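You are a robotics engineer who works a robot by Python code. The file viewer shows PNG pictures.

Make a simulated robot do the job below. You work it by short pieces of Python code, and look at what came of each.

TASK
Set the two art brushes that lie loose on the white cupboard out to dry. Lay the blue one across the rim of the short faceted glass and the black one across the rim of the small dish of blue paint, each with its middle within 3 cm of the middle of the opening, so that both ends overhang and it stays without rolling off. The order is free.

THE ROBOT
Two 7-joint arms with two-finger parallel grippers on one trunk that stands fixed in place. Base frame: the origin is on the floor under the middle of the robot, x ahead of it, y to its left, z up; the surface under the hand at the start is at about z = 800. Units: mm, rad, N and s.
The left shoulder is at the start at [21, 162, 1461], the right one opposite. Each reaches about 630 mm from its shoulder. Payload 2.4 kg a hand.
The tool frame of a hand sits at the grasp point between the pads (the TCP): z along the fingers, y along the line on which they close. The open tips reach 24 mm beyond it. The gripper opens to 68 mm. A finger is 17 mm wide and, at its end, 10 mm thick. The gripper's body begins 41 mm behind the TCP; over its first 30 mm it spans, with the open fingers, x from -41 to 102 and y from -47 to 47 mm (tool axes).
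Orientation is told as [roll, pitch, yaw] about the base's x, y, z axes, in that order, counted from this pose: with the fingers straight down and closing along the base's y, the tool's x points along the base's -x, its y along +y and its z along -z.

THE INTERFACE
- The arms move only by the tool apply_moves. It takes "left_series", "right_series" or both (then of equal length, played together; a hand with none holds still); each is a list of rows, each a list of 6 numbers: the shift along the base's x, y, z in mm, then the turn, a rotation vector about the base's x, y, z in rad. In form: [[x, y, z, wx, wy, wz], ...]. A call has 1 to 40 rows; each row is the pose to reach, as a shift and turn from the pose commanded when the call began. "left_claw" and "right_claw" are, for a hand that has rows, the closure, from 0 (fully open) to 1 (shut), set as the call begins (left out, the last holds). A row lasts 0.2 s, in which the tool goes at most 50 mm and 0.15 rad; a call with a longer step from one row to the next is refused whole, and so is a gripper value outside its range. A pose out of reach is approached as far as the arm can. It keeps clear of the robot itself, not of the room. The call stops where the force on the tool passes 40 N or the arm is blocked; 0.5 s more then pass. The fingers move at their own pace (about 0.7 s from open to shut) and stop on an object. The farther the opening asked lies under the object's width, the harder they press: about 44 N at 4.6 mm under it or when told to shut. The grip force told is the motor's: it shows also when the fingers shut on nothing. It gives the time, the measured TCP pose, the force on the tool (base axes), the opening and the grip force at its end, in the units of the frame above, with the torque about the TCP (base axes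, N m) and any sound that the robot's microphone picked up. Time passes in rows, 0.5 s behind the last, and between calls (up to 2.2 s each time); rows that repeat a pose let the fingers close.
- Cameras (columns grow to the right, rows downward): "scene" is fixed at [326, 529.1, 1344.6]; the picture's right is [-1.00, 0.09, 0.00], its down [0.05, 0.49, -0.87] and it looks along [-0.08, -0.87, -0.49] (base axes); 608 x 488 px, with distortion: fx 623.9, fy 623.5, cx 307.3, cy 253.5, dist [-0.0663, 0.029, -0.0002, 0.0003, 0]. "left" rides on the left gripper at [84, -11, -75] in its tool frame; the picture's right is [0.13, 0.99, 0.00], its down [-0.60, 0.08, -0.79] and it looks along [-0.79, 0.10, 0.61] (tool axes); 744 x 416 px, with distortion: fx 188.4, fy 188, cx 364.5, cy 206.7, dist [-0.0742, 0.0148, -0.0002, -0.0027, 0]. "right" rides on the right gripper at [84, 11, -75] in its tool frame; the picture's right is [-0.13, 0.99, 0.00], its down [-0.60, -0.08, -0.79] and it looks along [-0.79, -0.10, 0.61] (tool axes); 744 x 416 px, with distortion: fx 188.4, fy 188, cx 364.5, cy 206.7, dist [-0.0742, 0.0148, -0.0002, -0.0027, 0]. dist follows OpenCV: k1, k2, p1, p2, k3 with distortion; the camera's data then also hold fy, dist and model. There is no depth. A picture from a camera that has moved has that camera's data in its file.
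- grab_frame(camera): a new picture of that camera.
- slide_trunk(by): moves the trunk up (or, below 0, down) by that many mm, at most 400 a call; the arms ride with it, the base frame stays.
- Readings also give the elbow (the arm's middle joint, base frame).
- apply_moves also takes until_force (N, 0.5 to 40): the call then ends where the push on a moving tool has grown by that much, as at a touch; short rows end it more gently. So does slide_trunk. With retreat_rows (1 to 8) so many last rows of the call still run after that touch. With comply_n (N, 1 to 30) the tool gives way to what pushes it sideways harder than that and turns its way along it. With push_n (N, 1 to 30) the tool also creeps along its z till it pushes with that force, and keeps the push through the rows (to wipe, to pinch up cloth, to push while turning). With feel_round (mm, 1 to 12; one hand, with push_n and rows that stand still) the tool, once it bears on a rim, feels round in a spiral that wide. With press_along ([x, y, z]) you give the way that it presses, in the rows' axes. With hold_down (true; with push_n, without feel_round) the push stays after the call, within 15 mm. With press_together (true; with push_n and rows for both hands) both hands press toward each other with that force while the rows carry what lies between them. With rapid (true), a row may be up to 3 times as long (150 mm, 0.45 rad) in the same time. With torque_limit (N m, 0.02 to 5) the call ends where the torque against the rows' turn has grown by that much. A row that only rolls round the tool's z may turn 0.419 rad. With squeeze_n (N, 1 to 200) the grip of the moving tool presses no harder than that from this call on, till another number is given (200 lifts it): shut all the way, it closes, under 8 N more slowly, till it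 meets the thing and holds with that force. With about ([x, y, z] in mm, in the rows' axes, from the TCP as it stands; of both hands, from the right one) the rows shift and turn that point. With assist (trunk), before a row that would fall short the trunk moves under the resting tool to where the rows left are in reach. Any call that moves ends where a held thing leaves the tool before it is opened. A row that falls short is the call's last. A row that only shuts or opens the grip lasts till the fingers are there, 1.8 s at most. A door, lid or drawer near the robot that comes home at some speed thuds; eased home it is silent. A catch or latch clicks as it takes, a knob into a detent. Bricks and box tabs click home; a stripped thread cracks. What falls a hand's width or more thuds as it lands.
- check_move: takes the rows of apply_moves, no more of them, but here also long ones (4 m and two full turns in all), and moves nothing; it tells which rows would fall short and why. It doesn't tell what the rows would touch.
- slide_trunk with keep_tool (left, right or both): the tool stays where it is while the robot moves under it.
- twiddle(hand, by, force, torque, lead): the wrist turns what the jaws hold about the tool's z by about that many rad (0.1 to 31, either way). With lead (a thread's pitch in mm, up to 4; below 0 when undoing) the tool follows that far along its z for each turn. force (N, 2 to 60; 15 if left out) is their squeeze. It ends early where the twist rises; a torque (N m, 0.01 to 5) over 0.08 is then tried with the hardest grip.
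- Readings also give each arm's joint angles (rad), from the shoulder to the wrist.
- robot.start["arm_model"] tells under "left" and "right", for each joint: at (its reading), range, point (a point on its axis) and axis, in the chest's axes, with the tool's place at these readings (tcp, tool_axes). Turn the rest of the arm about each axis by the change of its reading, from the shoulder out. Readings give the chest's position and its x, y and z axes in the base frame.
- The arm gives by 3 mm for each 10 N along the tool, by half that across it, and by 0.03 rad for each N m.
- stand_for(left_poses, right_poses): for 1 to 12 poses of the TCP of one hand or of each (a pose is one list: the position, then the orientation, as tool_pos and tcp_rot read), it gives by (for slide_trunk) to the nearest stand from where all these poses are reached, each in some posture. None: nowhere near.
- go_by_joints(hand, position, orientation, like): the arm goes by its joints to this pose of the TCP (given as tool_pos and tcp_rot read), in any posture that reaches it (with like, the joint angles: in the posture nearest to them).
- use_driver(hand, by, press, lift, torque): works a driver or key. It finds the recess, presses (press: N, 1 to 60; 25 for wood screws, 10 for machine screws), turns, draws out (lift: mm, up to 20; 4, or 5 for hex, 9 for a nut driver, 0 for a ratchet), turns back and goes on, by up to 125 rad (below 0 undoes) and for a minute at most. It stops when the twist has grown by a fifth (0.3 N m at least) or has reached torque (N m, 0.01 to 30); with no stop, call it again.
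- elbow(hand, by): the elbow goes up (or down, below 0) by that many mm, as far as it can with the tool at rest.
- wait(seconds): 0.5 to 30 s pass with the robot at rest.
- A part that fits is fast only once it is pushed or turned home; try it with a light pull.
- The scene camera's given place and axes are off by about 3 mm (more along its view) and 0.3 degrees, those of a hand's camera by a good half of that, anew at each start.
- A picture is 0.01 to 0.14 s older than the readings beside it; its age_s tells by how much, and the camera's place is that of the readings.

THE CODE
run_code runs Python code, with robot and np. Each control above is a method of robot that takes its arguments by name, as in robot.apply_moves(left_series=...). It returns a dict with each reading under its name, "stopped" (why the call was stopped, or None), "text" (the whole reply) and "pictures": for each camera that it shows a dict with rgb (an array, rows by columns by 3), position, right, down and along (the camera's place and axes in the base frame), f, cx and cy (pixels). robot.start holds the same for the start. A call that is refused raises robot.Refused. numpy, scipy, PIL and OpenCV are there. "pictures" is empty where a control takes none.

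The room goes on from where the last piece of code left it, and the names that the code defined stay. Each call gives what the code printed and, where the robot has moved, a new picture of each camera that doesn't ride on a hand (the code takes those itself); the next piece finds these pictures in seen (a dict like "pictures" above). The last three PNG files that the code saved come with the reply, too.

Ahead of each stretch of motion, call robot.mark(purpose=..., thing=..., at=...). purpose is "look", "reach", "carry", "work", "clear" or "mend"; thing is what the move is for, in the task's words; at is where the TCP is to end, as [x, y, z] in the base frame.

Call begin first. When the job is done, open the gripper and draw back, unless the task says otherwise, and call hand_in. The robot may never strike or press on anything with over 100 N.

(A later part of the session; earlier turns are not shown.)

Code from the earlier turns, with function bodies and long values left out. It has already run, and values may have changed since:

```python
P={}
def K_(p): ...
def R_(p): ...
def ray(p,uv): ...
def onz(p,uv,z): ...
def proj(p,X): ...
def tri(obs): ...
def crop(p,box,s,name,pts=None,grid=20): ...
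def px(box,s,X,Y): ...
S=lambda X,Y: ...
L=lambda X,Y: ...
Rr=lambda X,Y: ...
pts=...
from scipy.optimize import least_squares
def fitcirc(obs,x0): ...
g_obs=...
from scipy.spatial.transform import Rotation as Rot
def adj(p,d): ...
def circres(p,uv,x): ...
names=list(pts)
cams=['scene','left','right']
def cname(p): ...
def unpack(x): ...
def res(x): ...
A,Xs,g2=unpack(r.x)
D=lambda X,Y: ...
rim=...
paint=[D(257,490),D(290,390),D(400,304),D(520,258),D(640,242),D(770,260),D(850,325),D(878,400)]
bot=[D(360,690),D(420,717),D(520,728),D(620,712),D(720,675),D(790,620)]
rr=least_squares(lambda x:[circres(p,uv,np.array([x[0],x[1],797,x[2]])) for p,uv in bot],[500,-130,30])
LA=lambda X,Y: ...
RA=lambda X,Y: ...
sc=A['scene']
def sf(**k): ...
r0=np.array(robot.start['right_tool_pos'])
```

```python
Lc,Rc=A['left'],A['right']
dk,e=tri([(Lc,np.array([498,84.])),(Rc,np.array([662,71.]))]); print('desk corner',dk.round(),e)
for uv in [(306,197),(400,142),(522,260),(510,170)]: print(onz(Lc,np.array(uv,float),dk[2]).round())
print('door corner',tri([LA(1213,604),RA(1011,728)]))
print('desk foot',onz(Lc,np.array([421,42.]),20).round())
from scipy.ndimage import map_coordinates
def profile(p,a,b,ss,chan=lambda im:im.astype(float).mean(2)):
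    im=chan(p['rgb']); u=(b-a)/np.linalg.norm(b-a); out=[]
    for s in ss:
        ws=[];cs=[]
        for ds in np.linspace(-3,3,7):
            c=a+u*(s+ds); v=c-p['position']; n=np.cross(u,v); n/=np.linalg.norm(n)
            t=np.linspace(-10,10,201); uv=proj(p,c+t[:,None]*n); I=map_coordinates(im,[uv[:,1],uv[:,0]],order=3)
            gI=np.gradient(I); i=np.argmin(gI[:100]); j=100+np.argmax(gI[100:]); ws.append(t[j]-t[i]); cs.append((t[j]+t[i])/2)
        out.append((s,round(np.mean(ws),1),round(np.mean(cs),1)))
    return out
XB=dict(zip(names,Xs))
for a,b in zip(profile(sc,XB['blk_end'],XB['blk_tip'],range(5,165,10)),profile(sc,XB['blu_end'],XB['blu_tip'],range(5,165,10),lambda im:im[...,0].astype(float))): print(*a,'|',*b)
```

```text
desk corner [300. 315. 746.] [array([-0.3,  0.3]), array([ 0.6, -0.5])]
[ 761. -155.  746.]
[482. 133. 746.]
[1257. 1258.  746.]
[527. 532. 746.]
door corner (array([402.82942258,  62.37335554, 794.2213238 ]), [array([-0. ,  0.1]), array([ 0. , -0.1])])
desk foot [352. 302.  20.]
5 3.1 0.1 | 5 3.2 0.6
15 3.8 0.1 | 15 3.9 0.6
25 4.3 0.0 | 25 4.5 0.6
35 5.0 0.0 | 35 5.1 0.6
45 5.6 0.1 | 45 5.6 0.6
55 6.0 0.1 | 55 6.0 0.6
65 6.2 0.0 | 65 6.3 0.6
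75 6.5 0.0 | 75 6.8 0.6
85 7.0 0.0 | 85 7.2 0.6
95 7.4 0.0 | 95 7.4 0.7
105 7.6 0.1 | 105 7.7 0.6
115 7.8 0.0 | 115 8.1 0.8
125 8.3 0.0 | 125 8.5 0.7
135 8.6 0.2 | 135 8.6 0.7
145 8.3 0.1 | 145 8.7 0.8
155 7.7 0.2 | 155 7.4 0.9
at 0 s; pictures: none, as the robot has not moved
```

```python
st=dict(robot.start)
def upd(r,show=True):
    st.update({k:v for k,v in r.items() if k not in('pictures',)})
    if show: print(r['text'])
    return r
R0=np.diag([-1.,1,-1])
def pose(h='right'): return np.array(st[h+'_tool_pos'],float),Rot.from_euler('xyz',st[h+'_tcp_rot'])
def ease(n): 
    t=np.arange(1,n+1)/n; return .5-.5*np.cos(np.pi*t)
def rows_to(h,p,e,n):
    p0,r0=pose(h); w=(Rot.from_euler('xyz',e)*r0.inv()).as_rotvec() if e is not None else np.zeros(3)
    return [list(map(float,np.r_[(np.array(p)-p0)*s,w*s])) for s in ease(n)]
ub=XB['blk_tip']-XB['blk_end']; ub/=np.linalg.norm(ub)
gk=XB['blk_end']+ub*128; yawk=np.arctan2(-ub[1],-ub[0]); print(gk,yawk)
tR=[352,-142,1010]
RS=rows_to('right',tR,[0,-.175,yawk],10); LS=rows_to('left',[222,145,1130],None,10)
c=robot.check_move(right_series=RS,left_series=LS); print(c['text'])
if 'fall short' not in c['text']:
    robot.mark(purpose='reach',thing='black brush',at=[float(gk[0]-3),float(gk[1]-3),824.])
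    r=upd(robot.apply_moves(right_series=RS,left_series=LS,right_claw=0.55))
    print(r['pictures'].keys())
    p1=robot.grab_frame(camera='right')['pictures']['right']; st1=dict(st)
    l1=robot.grab_frame(camera='left')['pictures']['left']
    crop(p1,(0,0,744,416),2,'a.png',grid=0)
```

```text
[ 373.32569508 -124.27630257  800.70080063] 0.7866999992983564
every row is in reach
t: 3.2
left_tool_pos: [220.4, 146.6, 1130.1]
left_tcp_rot: [0.002, 0.002, -0.001]
left_ft_force: [0.0, 0.8, -0.6]
left_torque: [-0.03, -0.01, -0.03]
left_width: 67.9
left_gripper_force: 0.0
left_joint angles: [-0.07, 0.412, -0.339, 2.201, 0.387, -1.955, 0.546]
left_elbow: [29.9, 250.6, 1236.3]
right_tool_pos: [352.1, -141.9, 1010.6]
right_tcp_rot: [0.001, -0.173, 0.782]
right_ft_force: [-0.5, 0.0, 0.0]
right_torque: [0.01, -0.01, 0.0]
right_width: 30.9
right_gripper_force: 0.0
right_joint angles: [0.443, 0.377, -0.747, 1.105, 0.661, -1.101, -0.377]
right_elbow: [137.2, -233.5, 1261.5]
left joints allow a turn about the tool's z of: [4.189, -2.618]
right joints allow a turn about the tool's z of: [4.014, -2.967]
trunk travel left (down, up): [-674.0, 176.0]
chest position: [5.0, -0.1, 1461.4]
chest axes: [[1.0, 0.0, -0.007], [0.0, 1.0, 0.0001], [0.007, -0.0001, 1.0]]
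dict_keys([])
at 3 s; pictures: scene, a.png
```

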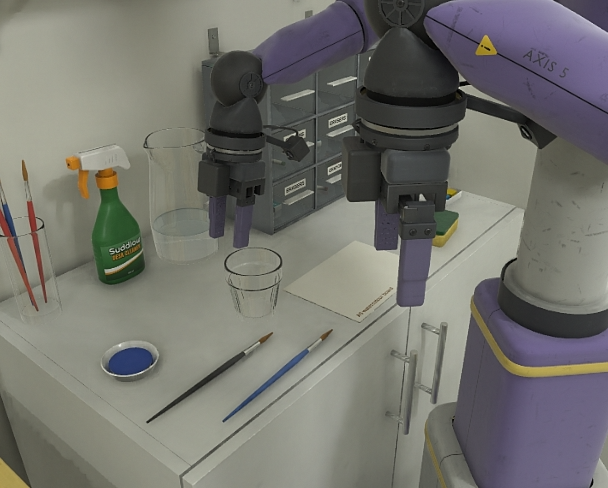

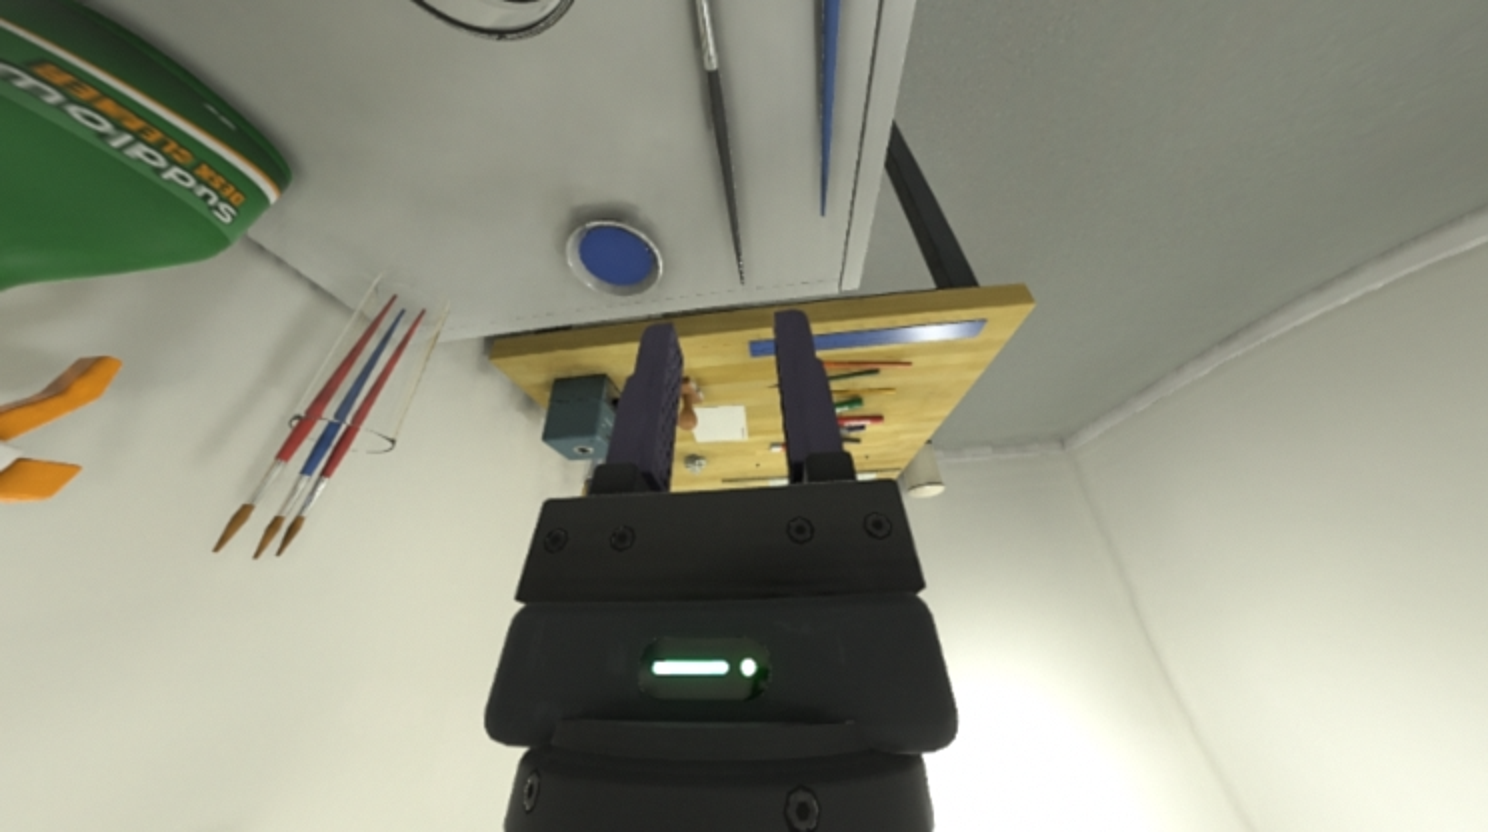

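```python
s1=seen['scene']
def T(h='right',s=None):
    s=s or st
    return np.array(s[h+'_tool_pos'],float),Rot.from_euler('xyz',s[h+'_tcp_rot']).as_matrix()@R0
cp=p1['position']
box=[cp+a*16*p1['right']+b*16*p1['down']-c*p1['along'] for a in(-1,1) for b in(-1,1) for c in(0,10)]
crop(s1,(180,40,340,260),5,'a.png',pts=proj(sc,box))
crop(p1,(260,80,450,190),7,'b.png',grid=10)
crop(l1,(0,0,744,416),2,'c.png',grid=0)
AM=robot.start['arm_model']
def fk(h,q,cpos,cax=np.eye(3)):
    m=AM[h]; Rm=np.eye(3); t=np.zeros(3); js=[]
    for i in range(7):
        p=np.array(m['point'][i]); a=np.array(m['axis'][i]); a=a/np.linalg.norm(a)
        js.append(Rm@p+t)
        Ri=Rot.from_rotvec(a*(q[i]-m['at'][i])).as_matrix()
        t=t+Rm@(p-Ri@p); Rm=Rm@Ri
    C=np.array(cax).T
    return cpos+C@(Rm@np.array(m['tcp'])+t), C@Rm@np.array(m['tool_axes']).T, [cpos+C@j for j in js]
f=fk('right',st['right_joint angles'],np.array(st['chest position']),st['chest axes']); print(f[0],f[2][3],f[2][5])
def ik(p,e,cpos,q2,cax=np.eye(3),q0=None):
    Rt=Rot.from_euler('xyz',e).as_matrix()@R0; rg=np.array(AM['right']['range'])
    def res(q):
        a,b,_=fk('right',q,cpos,cax); return np.r_[a-p,200*Rot.from_matrix(b@Rt.T).as_rotvec(),5*(q[1]-q2)]
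    r=least_squares(res,q0 or st['right_joint angles'],bounds=(rg[:,0],rg[:,1])); return r.x.round(2),np.abs(r.fun[:6]).max().round(1),fk('right',r.x,cpos,cax)[2][3].round()
for dz in (-350,-400):
  for nm,p,e in [('hover',tR,[0,-.175,.785]),('grasp',[370,-127,824],[0,-.175,.785]),('dish',[490,-145,838],[0,-.175,.3])]:
    for q2 in (0.1,.4,.7): print(dz,nm,*ik(np.array(p),e,np.array([10,0,1461+dz]),q2))
```

```text
[ 347.54188401 -139.48382425 1011.83061334] [ 135.95746208 -231.48430627 1262.90694666] [ 327.29861871 -159.61578122 1175.36712551]
-350 hover [ 1.15  0.71 -0.73  1.89  1.37 -2.01  0.19] 0.0 [ 210. -302. 1051.]
-350 hover [ 1.15  0.71 -0.73  1.89  1.37 -2.01  0.19] 0.0 [ 210. -303. 1051.]
-350 hover [ 1.15  0.71 -0.73  1.89  1.37 -2.01  0.19] 0.0 [ 210. -303. 1051.]
-350 grasp [ 0.41  0.1  -0.15  1.68  0.28 -1.93 -0.56] 0.0 [ 146. -180.  904.]
-350 grasp [ 0.51  0.4  -0.48  1.68  0.65 -1.77 -0.25] 0.0 [ 157. -242.  927.]
-350 grasp [ 0.86  0.7  -1.08  1.68  1.04 -1.43  0.05] 0.0 [ 184. -296.  992.]
-350 dish [ 1.    0.1  -0.33  0.7   0.36 -1.5  -0.16] 0.0 [ 241. -175. 1004.]
-350 dish [ 1.32  0.32 -1.57  0.7   1.46 -1.17  0.1 ] 0.0 [ 254. -211. 1054.]
-350 dish [ 1.32  0.33 -1.57  0.71  1.46 -1.17  0.1 ] 0.1 [ 254. -211. 1054.]
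-400 hover [ 1.4   0.74 -0.86  1.81  1.54 -2.01  0.23] 0.0 [ 217. -305. 1047.]
-400 hover [ 1.4   0.74 -0.86  1.81  1.54 -2.01  0.23] 0.0 [ 217. -305. 1047.]
-400 hover [ 1.4   0.74 -0.86  1.81  1.54 -2.01  0.23] 0.0 [ 217. -305. 1047.]
-400 grasp [ 0.56  0.31 -0.35  1.77  0.6  -2.01 -0.28] 0.0 [ 171. -225.  880.]
-400 grasp [ 0.6   0.4  -0.45  1.77  0.72 -1.94 -0.19] 0.0 [ 174. -243.  890.]
-400 grasp [ 0.9   0.7  -0.95  1.77  1.09 -1.61  0.07] 0.0 [ 190. -297.  951.]
-400 dish [ 1.04  0.1  -0.27  0.86  0.32 -1.69 -0.15] 0.0 [ 245. -177.  962.]
-400 dish [ 1.43  0.4  -1.57  0.86  1.48 -1.27  0.17] 0.0 [ 255. -228. 1030.]
-400 dish [ 1.43  0.4  -1.57  0.86  1.48 -1.27  0.17] 0.0 [ 255. -228. 1030.]
at 3 s; pictures: a.png, b.png, c.png
```

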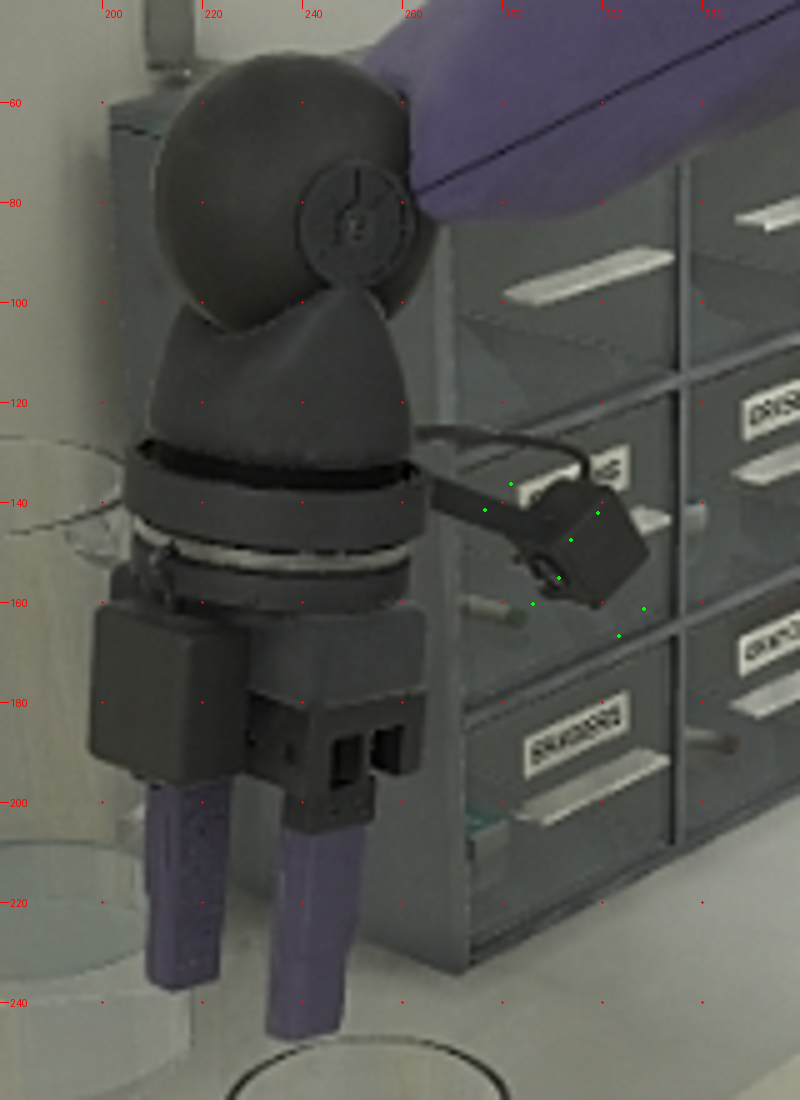

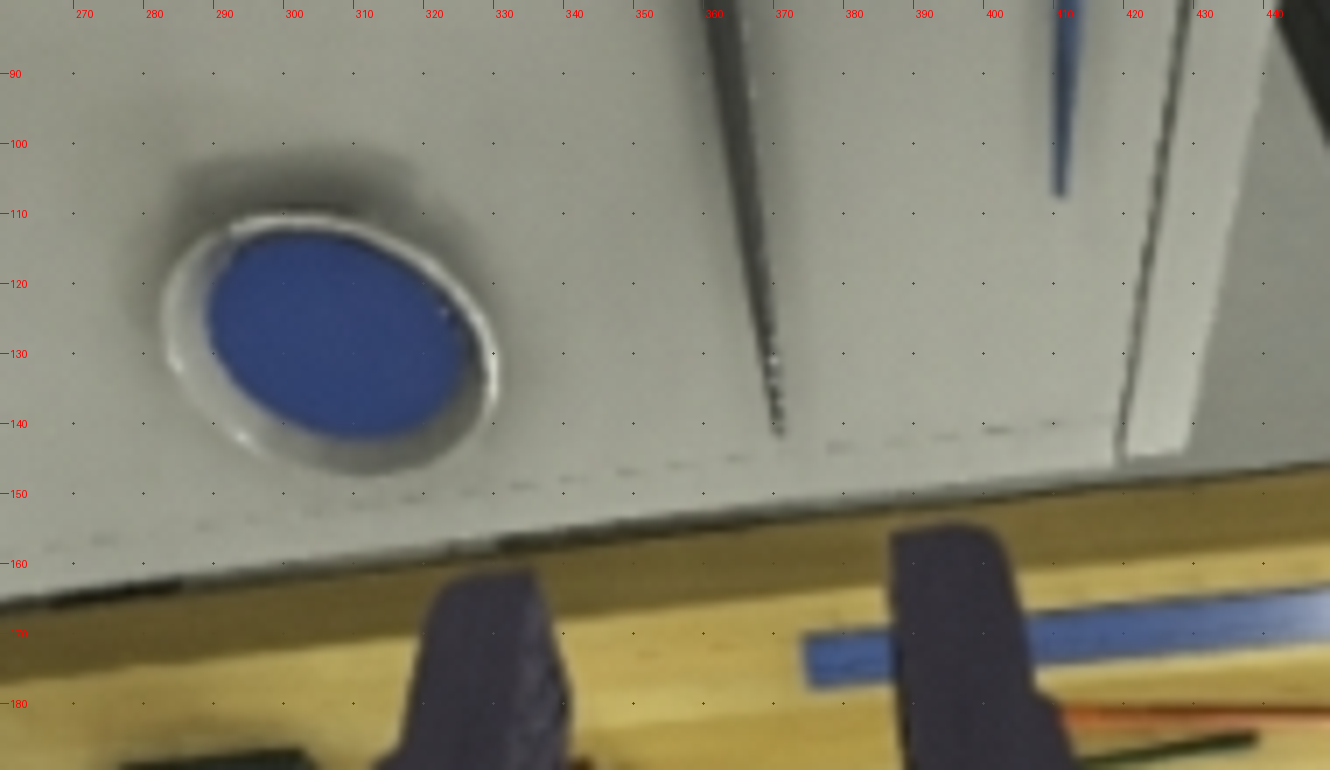

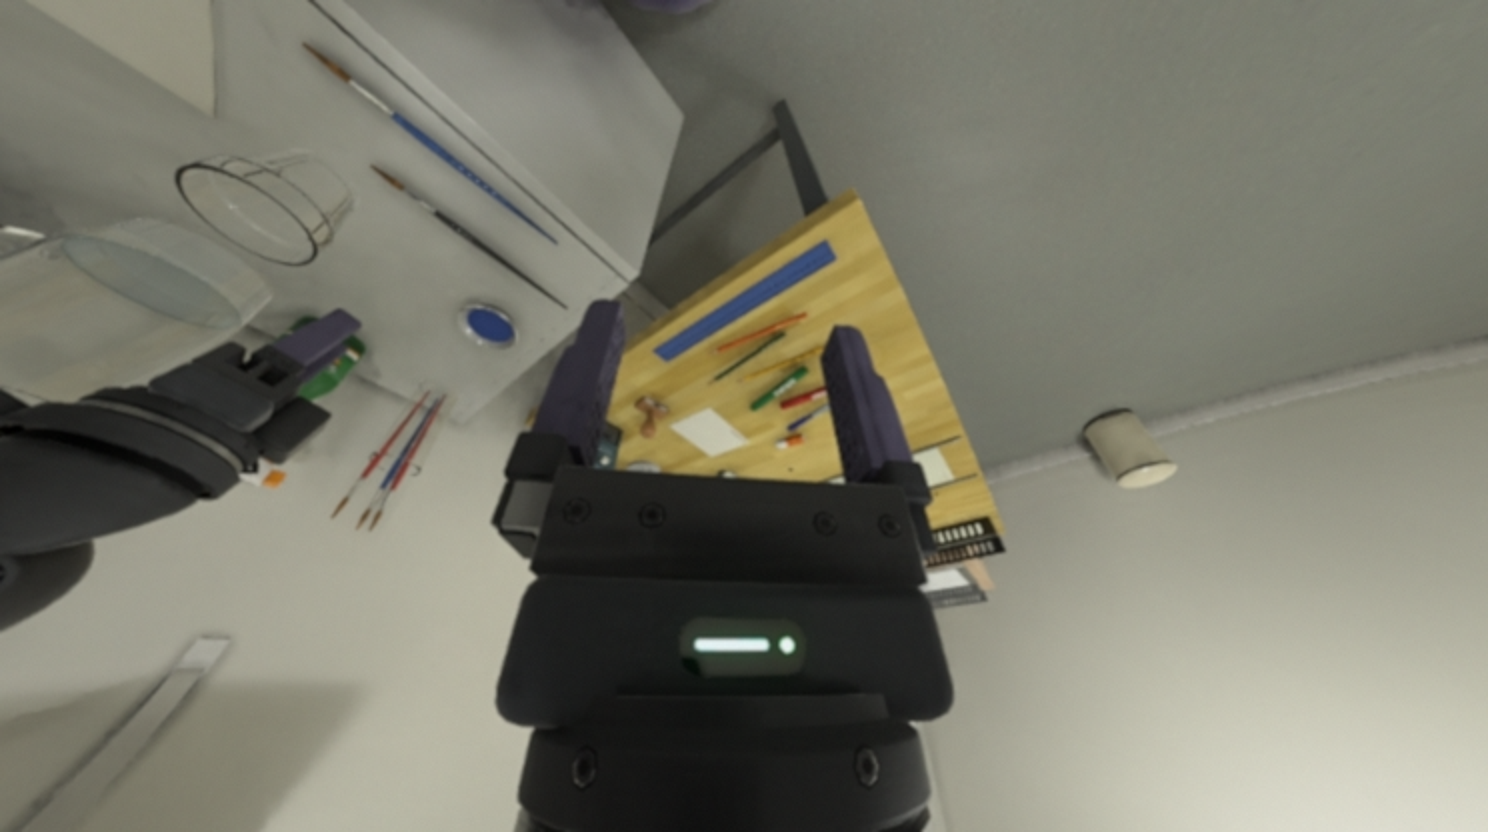

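```python
robot.mark(purpose='reach',thing='black brush',at=[float(gk[0]-3),float(gk[1]-3),824.])
r=upd(robot.slide_trunk(by=-225,keep_tool='right'))
if r['stopped'] is None and r['right_tool_pos'][2]>995 and r['right_elbow'][2]>1020:
    r=upd(robot.slide_trunk(by=-120))
p2=robot.grab_frame(camera='right')['pictures']['right']; st2=dict(st)
l2=robot.grab_frame(camera='left')['pictures']['left']
crop(p2,(0,0,744,416),2,'a.png',grid=0);crop(l2,(0,0,744,416),2,'b.png',grid=0)
```

```text
t: 7.0
left_tool_pos: [220.1, 146.3, 905.7]
left_tcp_rot: [0.002, 0.002, -0.001]
left_ft_force: [-0.2, 0.4, 0.2]
left_torque: [0.02, -0.01, -0.02]
left_width: 67.9
left_gripper_force: 0.1
left_joint angles: [-0.061, 0.433, -0.347, 2.243, 0.393, -1.953, 0.572]
left_elbow: [31.4, 255.9, 1012.1]
right_tool_pos: [351.8, -142.2, 1010.1]
right_tcp_rot: [0.001, -0.175, 0.782]
right_ft_force: [-0.5, 0.2, 1.3]
right_torque: [0.02, -0.04, 0.02]
right_width: 30.9
right_gripper_force: 0.1
right_joint angles: [0.667, 0.604, -0.545, 1.951, 0.927, -1.904, -0.012]
right_elbow: [168.5, -285.3, 1081.1]
trunk travel left (down, up): [-449.0, 401.0]
chest position: [16.6, 0.3, 1235.2]
chest axes: [[0.9988, 0.0, -0.0484], [0.0, 1.0, 0.0002], [0.0484, -0.0002, 0.9988]]
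t: 9.0
left_tool_pos: [220.9, 145.5, 786.3]
left_tcp_rot: [0.002, 0.002, -0.001]
left_ft_force: [0.5, 0.6, -0.2]
left_torque: [0.0, -0.04, -0.01]
left_width: 67.9
left_gripper_force: 0.0
left_joint angles: [-0.056, 0.454, -0.353, 2.293, 0.389, -1.946, 0.597]
left_elbow: [33.5, 259.0, 894.2]
right_tool_pos: [349.5, -140.9, 891.6]
right_tcp_rot: [0.001, -0.175, 0.782]
right_ft_force: [0.5, -0.1, -0.6]
right_torque: [-0.02, 0.01, -0.04]
right_width: 30.9
right_gripper_force: 0.0
right_joint angles: [0.733, 0.686, -0.613, 2.025, 0.995, -1.857, 0.072]
right_elbow: [175.3, -300.2, 972.3]
trunk travel left (down, up): [-329.0, 521.0]
chest position: [28.8, 0.3, 1115.7]
chest axes: [[0.9949, 0.0, -0.1011], [0.0, 1.0, 0.0003], [0.1011, -0.0003, 0.9949]]
at 9 s; pictures: scene, a.png, b.png
```

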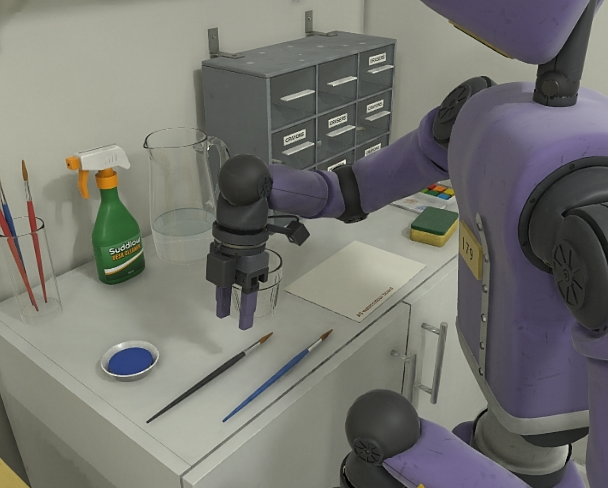

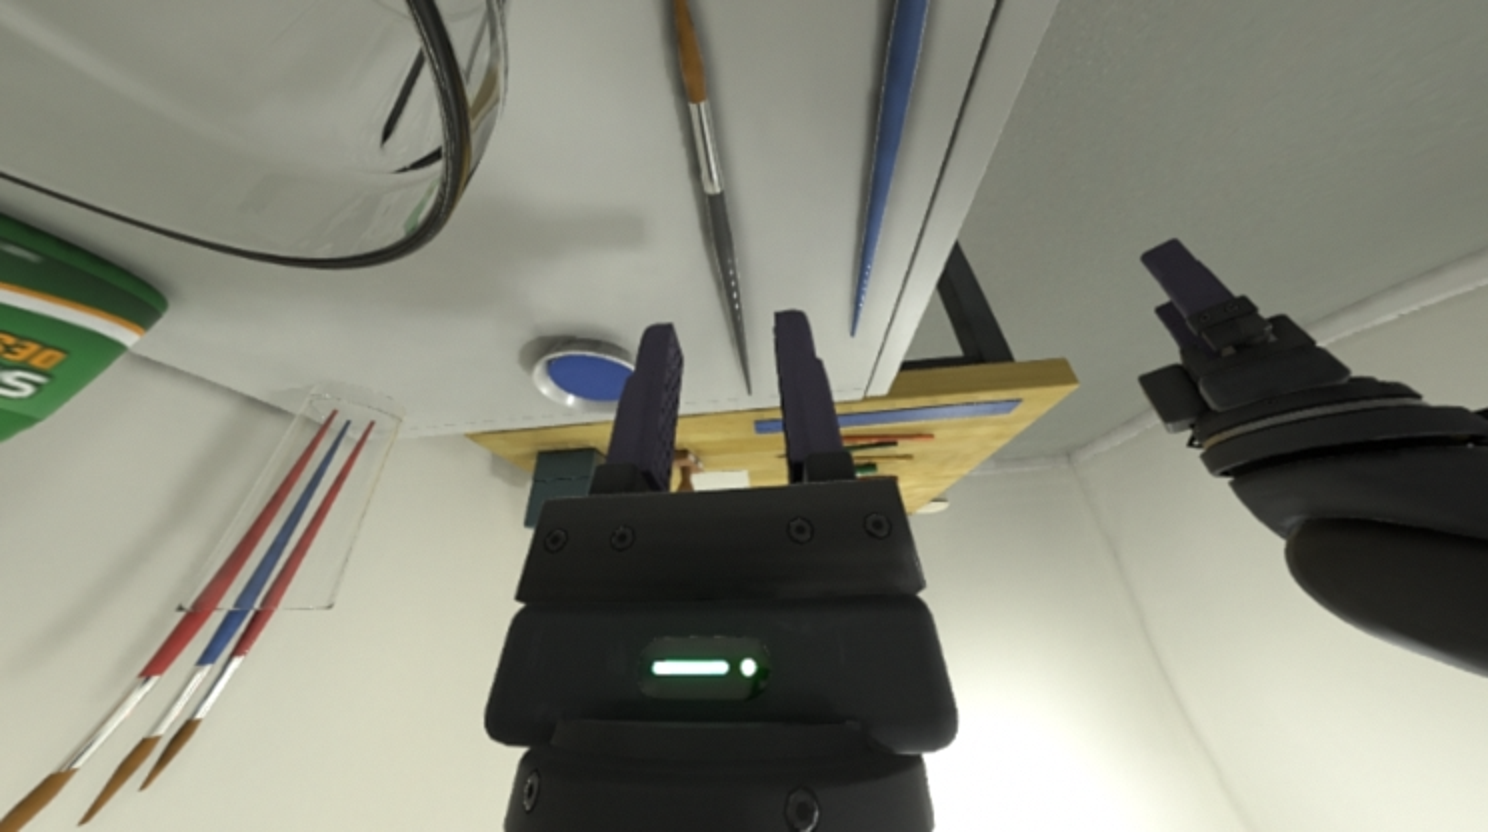

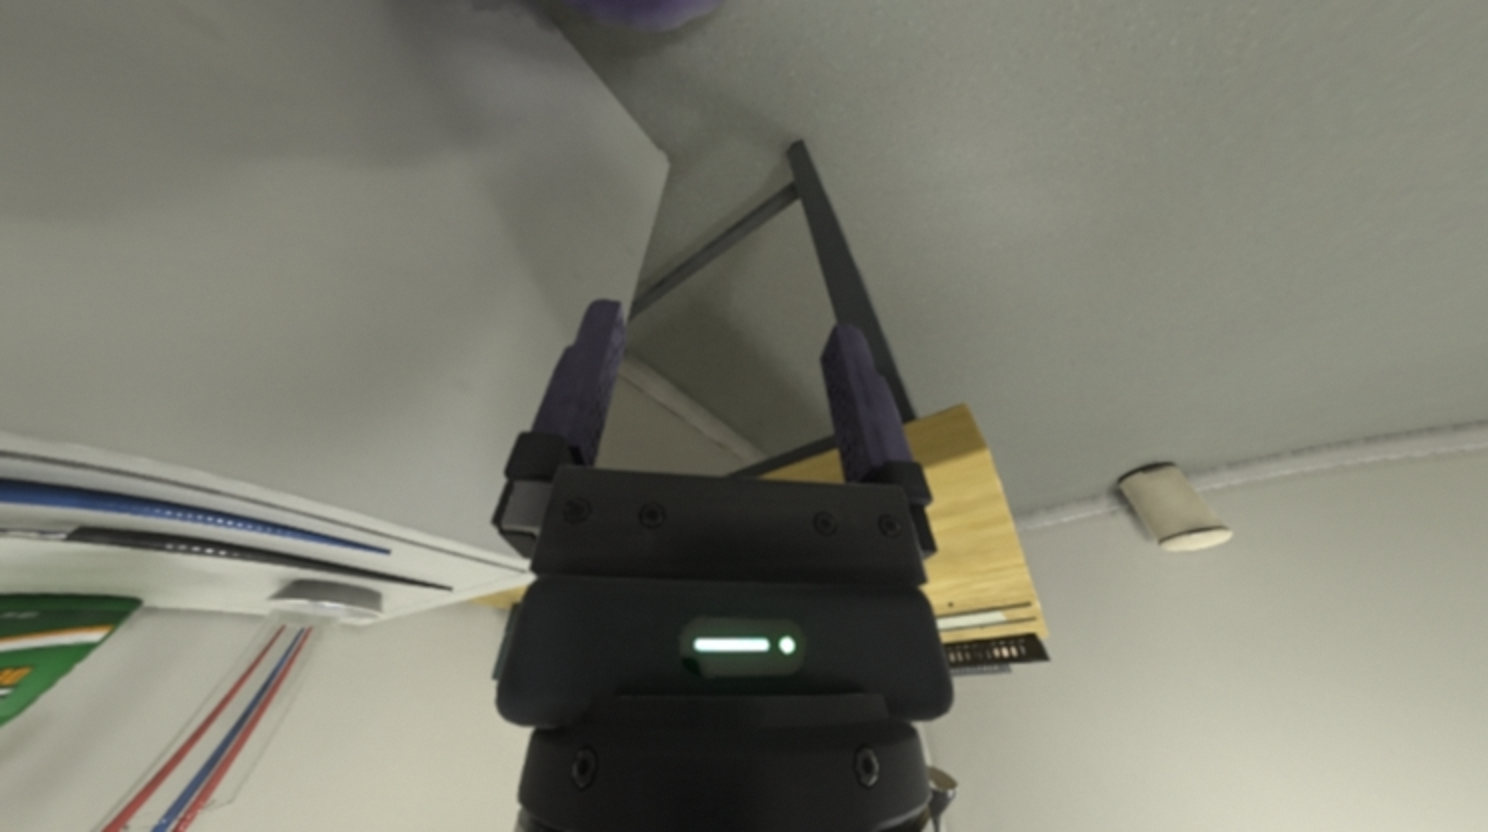

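```python
s2=seen['scene']
crop(p2,(250,30,460,220),6,'a.png',grid=10)
crop(l2,(20,245,240,325),7,'b.png',grid=10)
crop(p2,(0,0,270,150),5,'c.png',grid=10)
```

```text
at 9 s; pictures: a.png, b.png, c.png
```

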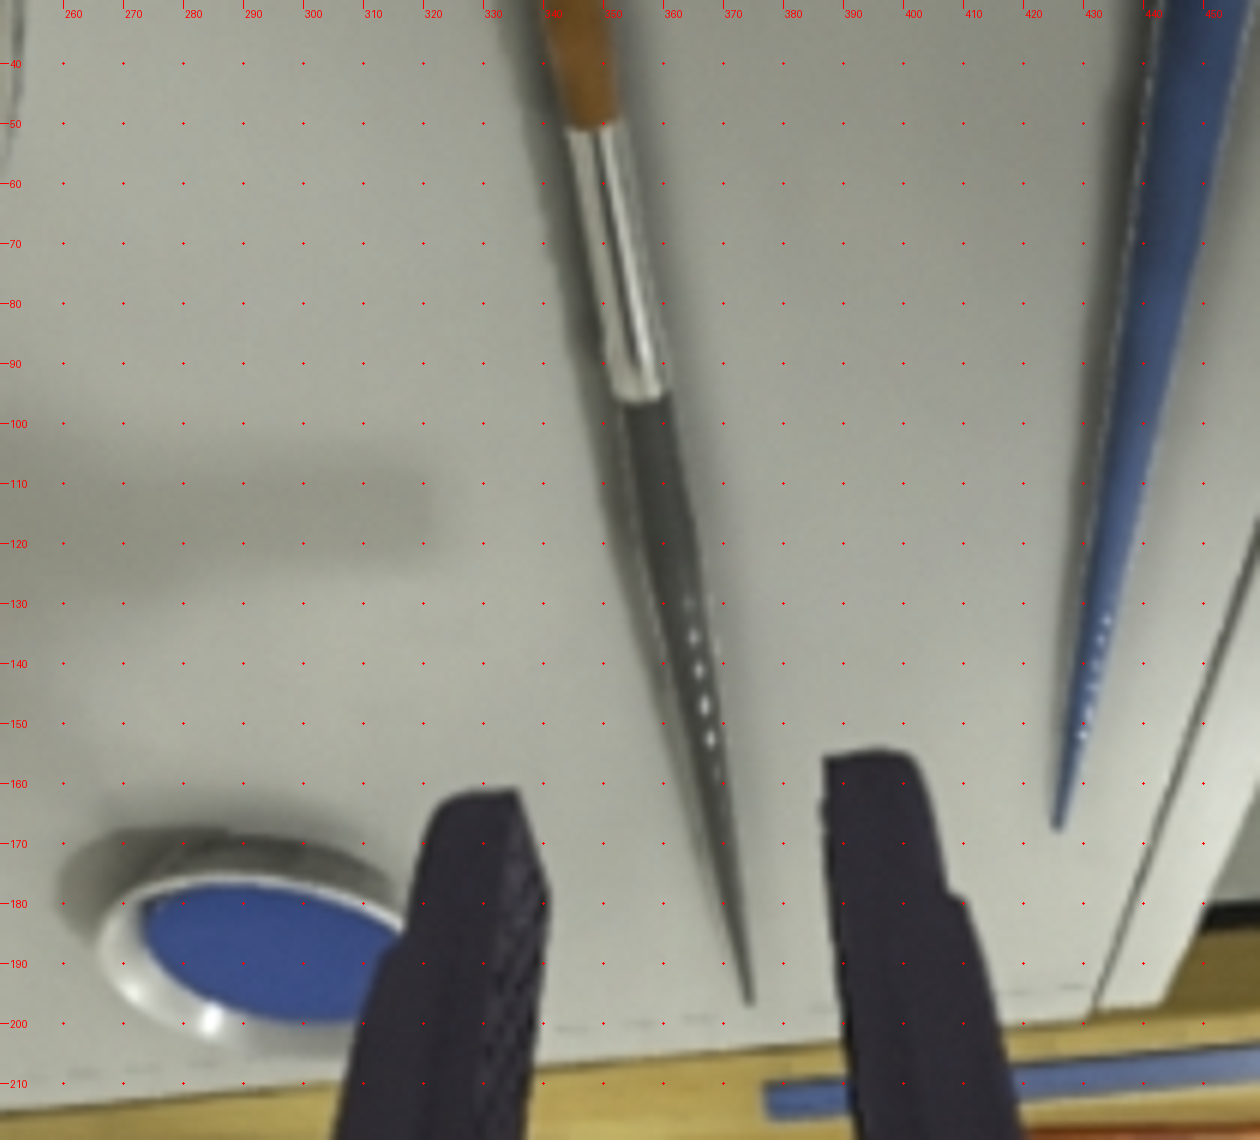

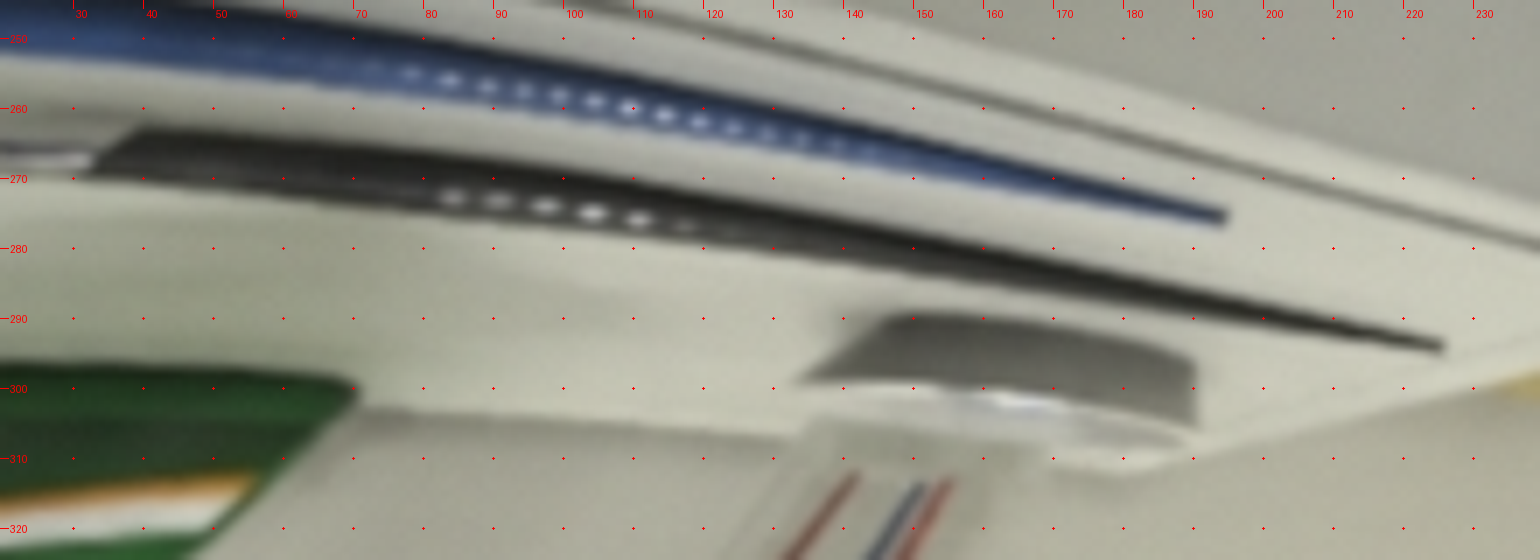

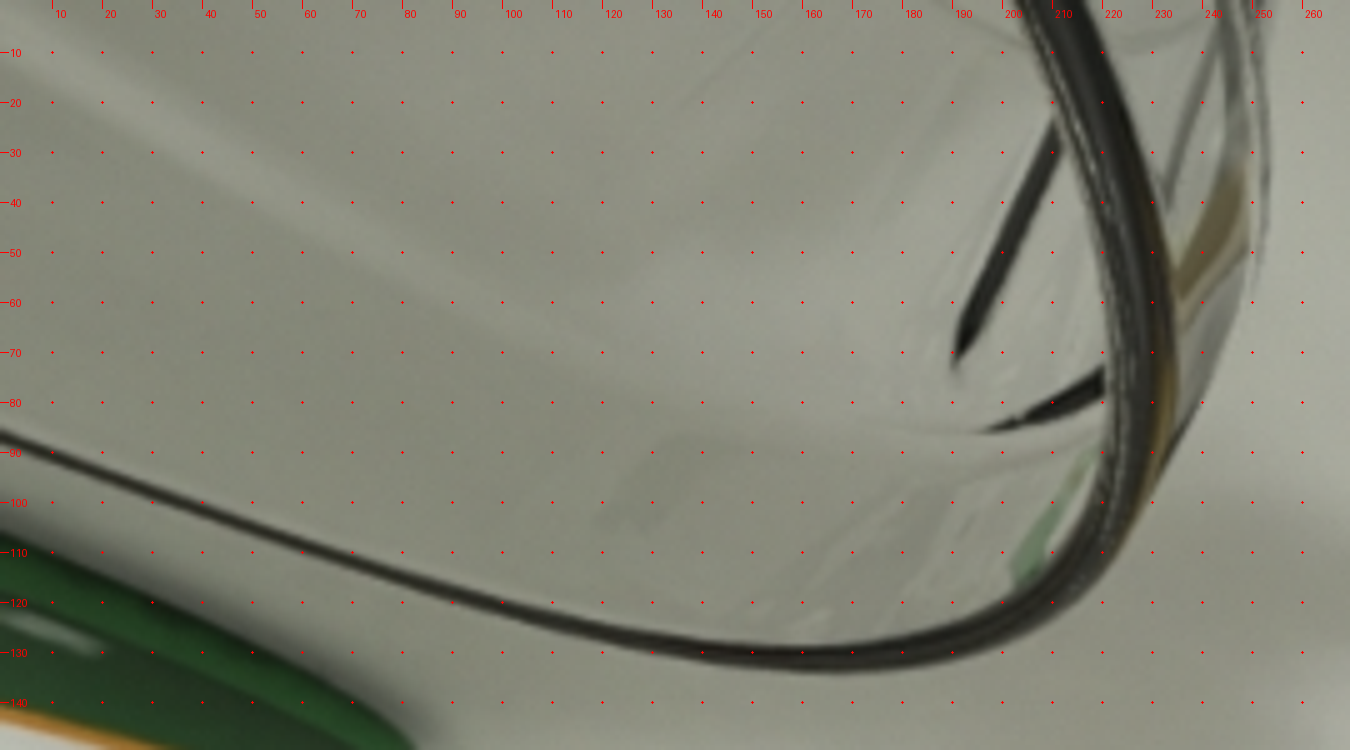

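```python
crop(p1,(190,0,430,60),6,'a.png',grid=10)
crop(l1,(70,10,310,190),6,'b.png',grid=10)
crop(s2,(195,270,285,350),10,'c.png',grid=10)
```

```text
at 9 s; pictures: a.png, b.png, c.png
```

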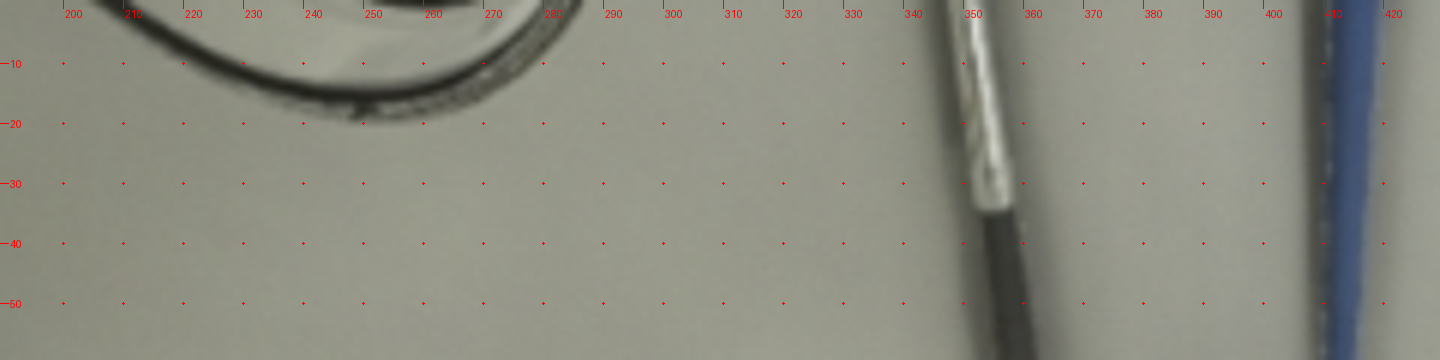

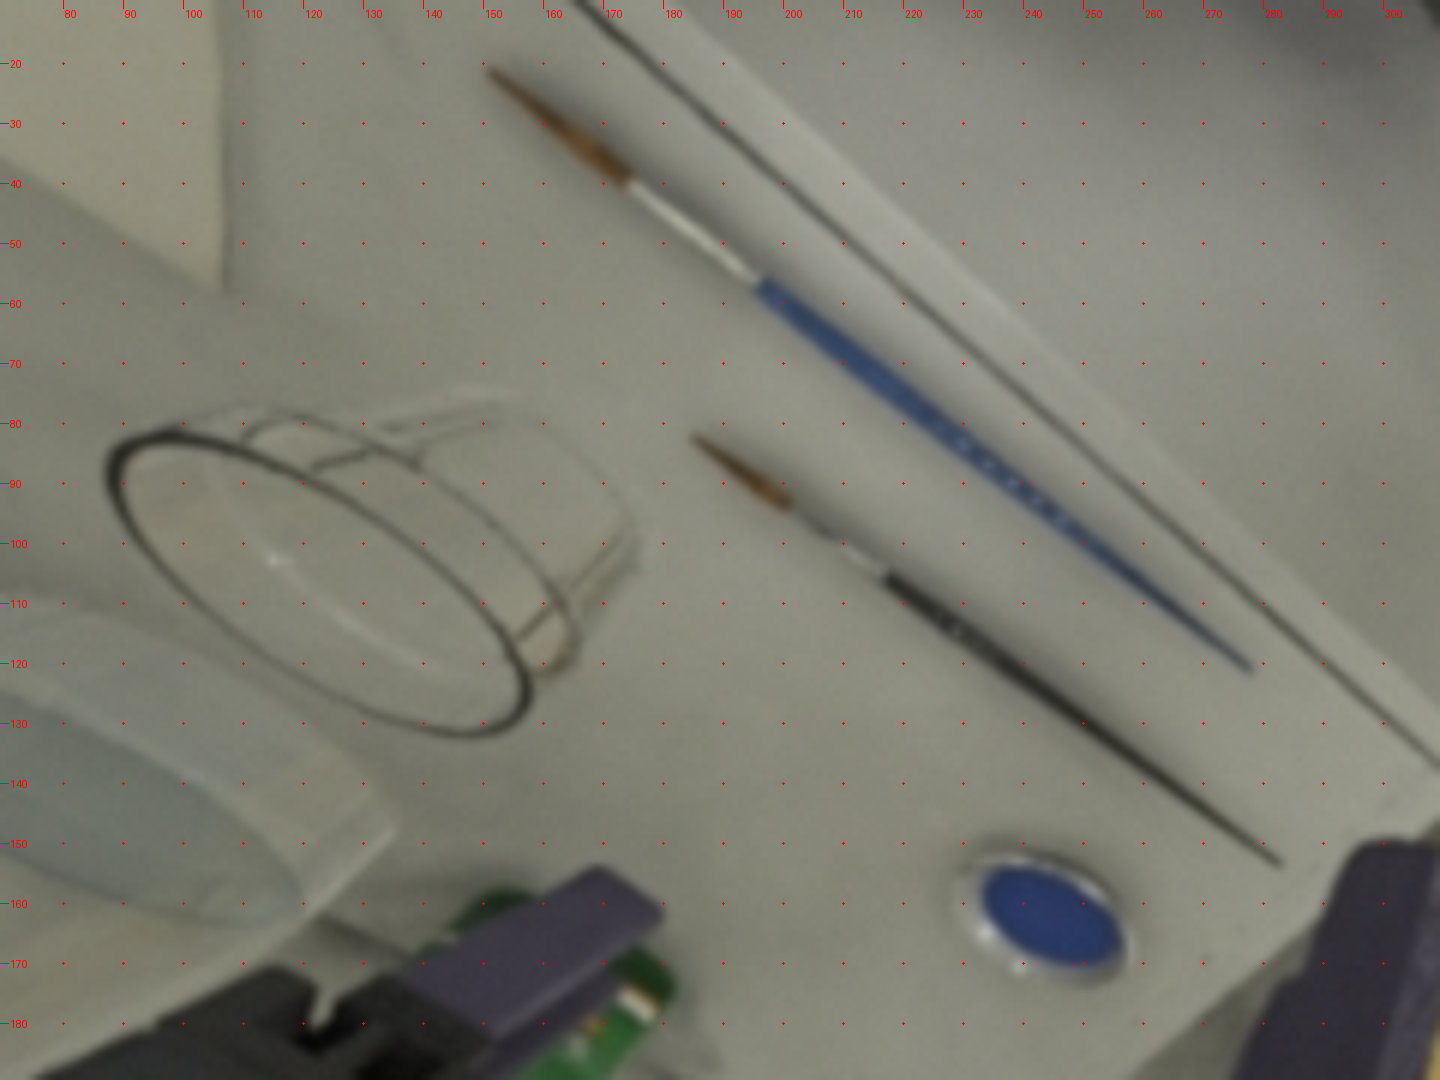

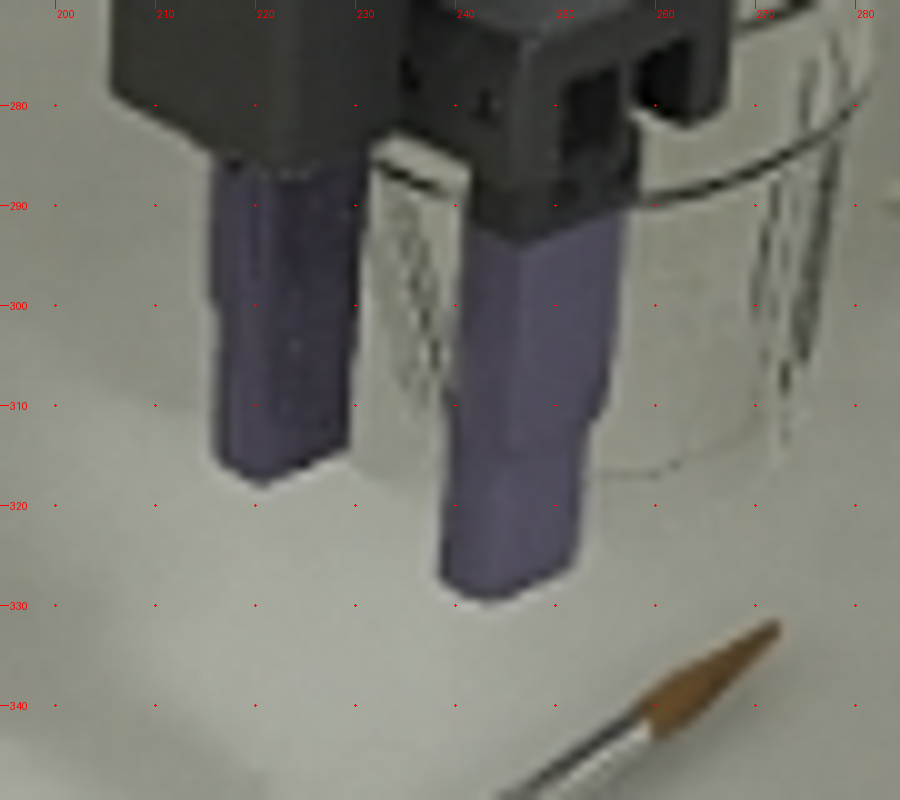

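```python
V={'s':P['scene'],'l0':P['left'],'r0':P['right'],'r1':p1,'l1':l1,'r2':p2,'l2':l2}
key={'scene':'s','left':'l0','right':'r0'}
def cv(o):
    out=[]
    for p,uv in o:
        k=[key[c] for c in cams if p is P[c] or p is A[c]][0]; out.append((k,uv))
    return out
mk=lambda k,b,s:(lambda X,Y:(k,px(b,s,X,Y)))
r1a=mk('r1',(260,80),7); r1b=mk('r1',(190,0),6); l1a=mk('l1',(70,10),6); r2a=mk('r2',(250,30),6); r2c=mk('r2',(0,0),5); l2a=mk('l2',(20,245),7); s2c=mk('s',(195,270),10)
OB={k:cv(v) for k,v in pts.items()}
OB['blk_end']+=[r1a(779,437),l1a(1283,866),r2a(750,1006),l2a(1443,347)]
OB['blu_end']+=[r1a(1060,197),l1a(1253,671),r2a(1057,830),l2a(1226,217)]
OB['blk_tip']+=[l1a(692,434)]; OB['blu_tip']+=[l1a(486,69)]
OB['blk_f1']+=[l1a(790,505),r2a(594,126)]; OB['blu_f1']+=[l1a(630,181)]
OB['blk_f2']+=[l1a(885,575),r2a(641,393),r1b(995,208)]; OB['blu_f2']+=[l1a(760,283)]
OB['paper1']+=[l1a(225,297)]
OB['corner']+=[r1a(1121,462),r2a(1093,1014)]
CI={'glass':cv(g_obs)+[l1a(113,475),l1a(175,437),l1a(320,484),l1a(470,593),l1a(527,690),l1a(470,736),l1a(300,678),l1a(170,574),r1b(180,50),r1b(360,98),r1b(500,62),r2c(300,543),r2c(600,632),r2c(830,659),r2c(1030,607),r2c(1135,400),r2c(1120,200)],
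'dish':cv(rim)+[r1a(165,322),r1a(195,256),r1a(290,219),r1a(400,250),r1a(470,315),r1a(494,385),r1a(450,455),r1a(370,473),r1a(243,440),r2a(102,945),r2a(140,896),r2a(230,877),r2a(340,897),r2a(212,1030),r2a(135,995),r2a(300,1050),l2a(900,386),l2a(1010,400),l2a(1120,468),l2a(1130,417),l1a(963,890),l1a(1010,856),l1a(1100,897),l1a(1130,945),l1a(1085,981),l1a(1018,968)],
'paint':cv(paint)+[r1a(207,315),r1a(240,250),r1a(310,231),r1a(420,432),r1a(360,441),r1a(270,412),r1a(462,375),r2a(143,930),r2a(190,989),r2a(300,1023),l1a(981,895),l1a(1020,866),l1a(1125,940),l1a(1080,967),l1a(1020,945)],
'bot':cv(bot)+[l2a(930,313),l2a(1030,320),l2a(1130,338),r2a(250,835),r2a(340,850)]}
tp,tR_=T('right',st2)
FIX=[(r2a(518,789),tp+tR_@[8.5,-15.45,24]),(r2a(823,757),tp+tR_@[8.5,15.45,24]),(r2a(551,895),tp+tR_@[-8.5,-15.45,24]),
(s2c(262,490),tp+tR_@[-8.5,-15.45,24]),(s2c(350,447),tp+tR_@[8.5,-15.45,24]),(s2c(437,582),tp+tR_@[-8.5,15.45,24])]
def adjl(p,d):
    Rc_=R_(p).T; return adj(p,np.r_[Rc_@d[:3],Rc_@d[3:]])
def bundle():
    vk=list(V); pk=list(OB); ck=list(CI)
    sg=np.r_[[3,3,5],[.005]*3,[1.7,1.7,2.5],[.003]*3,[1.7,1.7,2.5],[.003]*3,np.tile(np.r_[[.5]*3,[.002]*3],len(vk))]
    n=len(sg)
    def un(x):
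        W={k:adjl(V[k],x[6*'slr'.index(k[0]):][:6]+x[18+6*i:24+6*i]) for i,k in enumerate(vk)}
        return W,dict(zip(pk,x[n:n+3*len(pk)].reshape(-1,3))),dict(zip(ck,x[n+3*len(pk):].reshape(-1,4)))
    def res(x):
        W,Xp,C=un(x); out=list(x[:n]/sg)
        for k in pk:
            for v,uv in OB[k]: out+=list((proj(W[v],Xp[k])[0]-uv)/.5)
        for k in ck:
            for v,uv in CI[k]: out.append(circres(W[v],uv,C[k])/(1.5 if (k=='glass' and v=='r2') else .6))
        for (v,uv),Q in FIX: out+=list((proj(W[v],Q)[0]-uv)/.8)
        return np.array(out)
    c0={'glass':g2,'dish':[497,-142,812,37],'paint':[497,-142,806,29],'bot':[497,-142,797,27]}
    x0=np.r_[np.zeros(n),np.concatenate([XB[k] for k in pk]),np.concatenate([c0[k] for k in ck])]
    r=least_squares(res,x0,x_scale=np.r_[sg,np.ones(len(x0)-n)],loss='soft_l1',f_scale=2)
    sd=np.sqrt(np.diag(np.linalg.inv(r.jac.T@r.jac)))
    W,Xp,C=un(r.x); print(r.x[:18].round(4),'rms',np.std(r.fun)); 
    _,sp,sC=un(sd)
    for k in pk: print(k,Xp[k].round(1),sp[k].round(1))
    for k in ck: print(k,C[k].round(1),sC[k].round(1))
    print(r.fun[-12:].round(1))
    return W,Xp,C,r.x[:18]
np.set_printoptions(suppress=True)
W,XP,CC,mount=bundle()
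```

```text
[ 2.7232  1.6306  6.423  -0.0023  0.0027 -0.0006  1.6055  1.7798 -2.5476
  0.0007  0.0019  0.0011  2.9997 -1.0395  1.4228  0.0008 -0.0009 -0.0014] rms 0.6567359521037235
blk_end [460.  -32.4 802. ] [0.7 0.7 0.8]
blk_tip [ 301.4 -191.3  806.5] [0.7 0.9 1.1]
blk_f1 [ 321.7 -170.5  807.1] [0.6 0.5 0.9]
blk_f2 [ 343.7 -148.7  806.7] [0.6 0.5 0.8]
blu_end [369.3 -26.4 801.4] [0.6 0.6 0.7]
blu_tip [ 216.  -190.7  806.6] [0.7 0.9 1.1]
blu_f1 [ 235.5 -169.7  806.6] [0.6 0.8 1.1]
blu_f2 [ 256.1 -146.1  807.2] [0.6 0.8 1.1]
paper1 [ 280.3 -311.7  801.1] [0.8 1.2 1.4]
corner [413.1  49.8 800.4] [0.7 0.8 0.9]
glass [ 324.4 -253.   889.3   40.6] [0.6 0.6 0.7 0.2]
dish [ 493.1 -139.6  816.1   36.4] [0.7 0.7 0.7 0.2]
paint [ 493.1 -139.3  810.8   29.4] [0.8 0.7 0.8 0.3]
bot [ 494.3 -140.8  799.3   28.8] [1.2 1.2 1.  1.2]
[ 1.2 -0.7 -2.  -0.3  1.5  0.9  0.2 -0.4  1.   0.2 -0.5 -0.5]
at 9 s; pictures: none, as the robot has not moved
```

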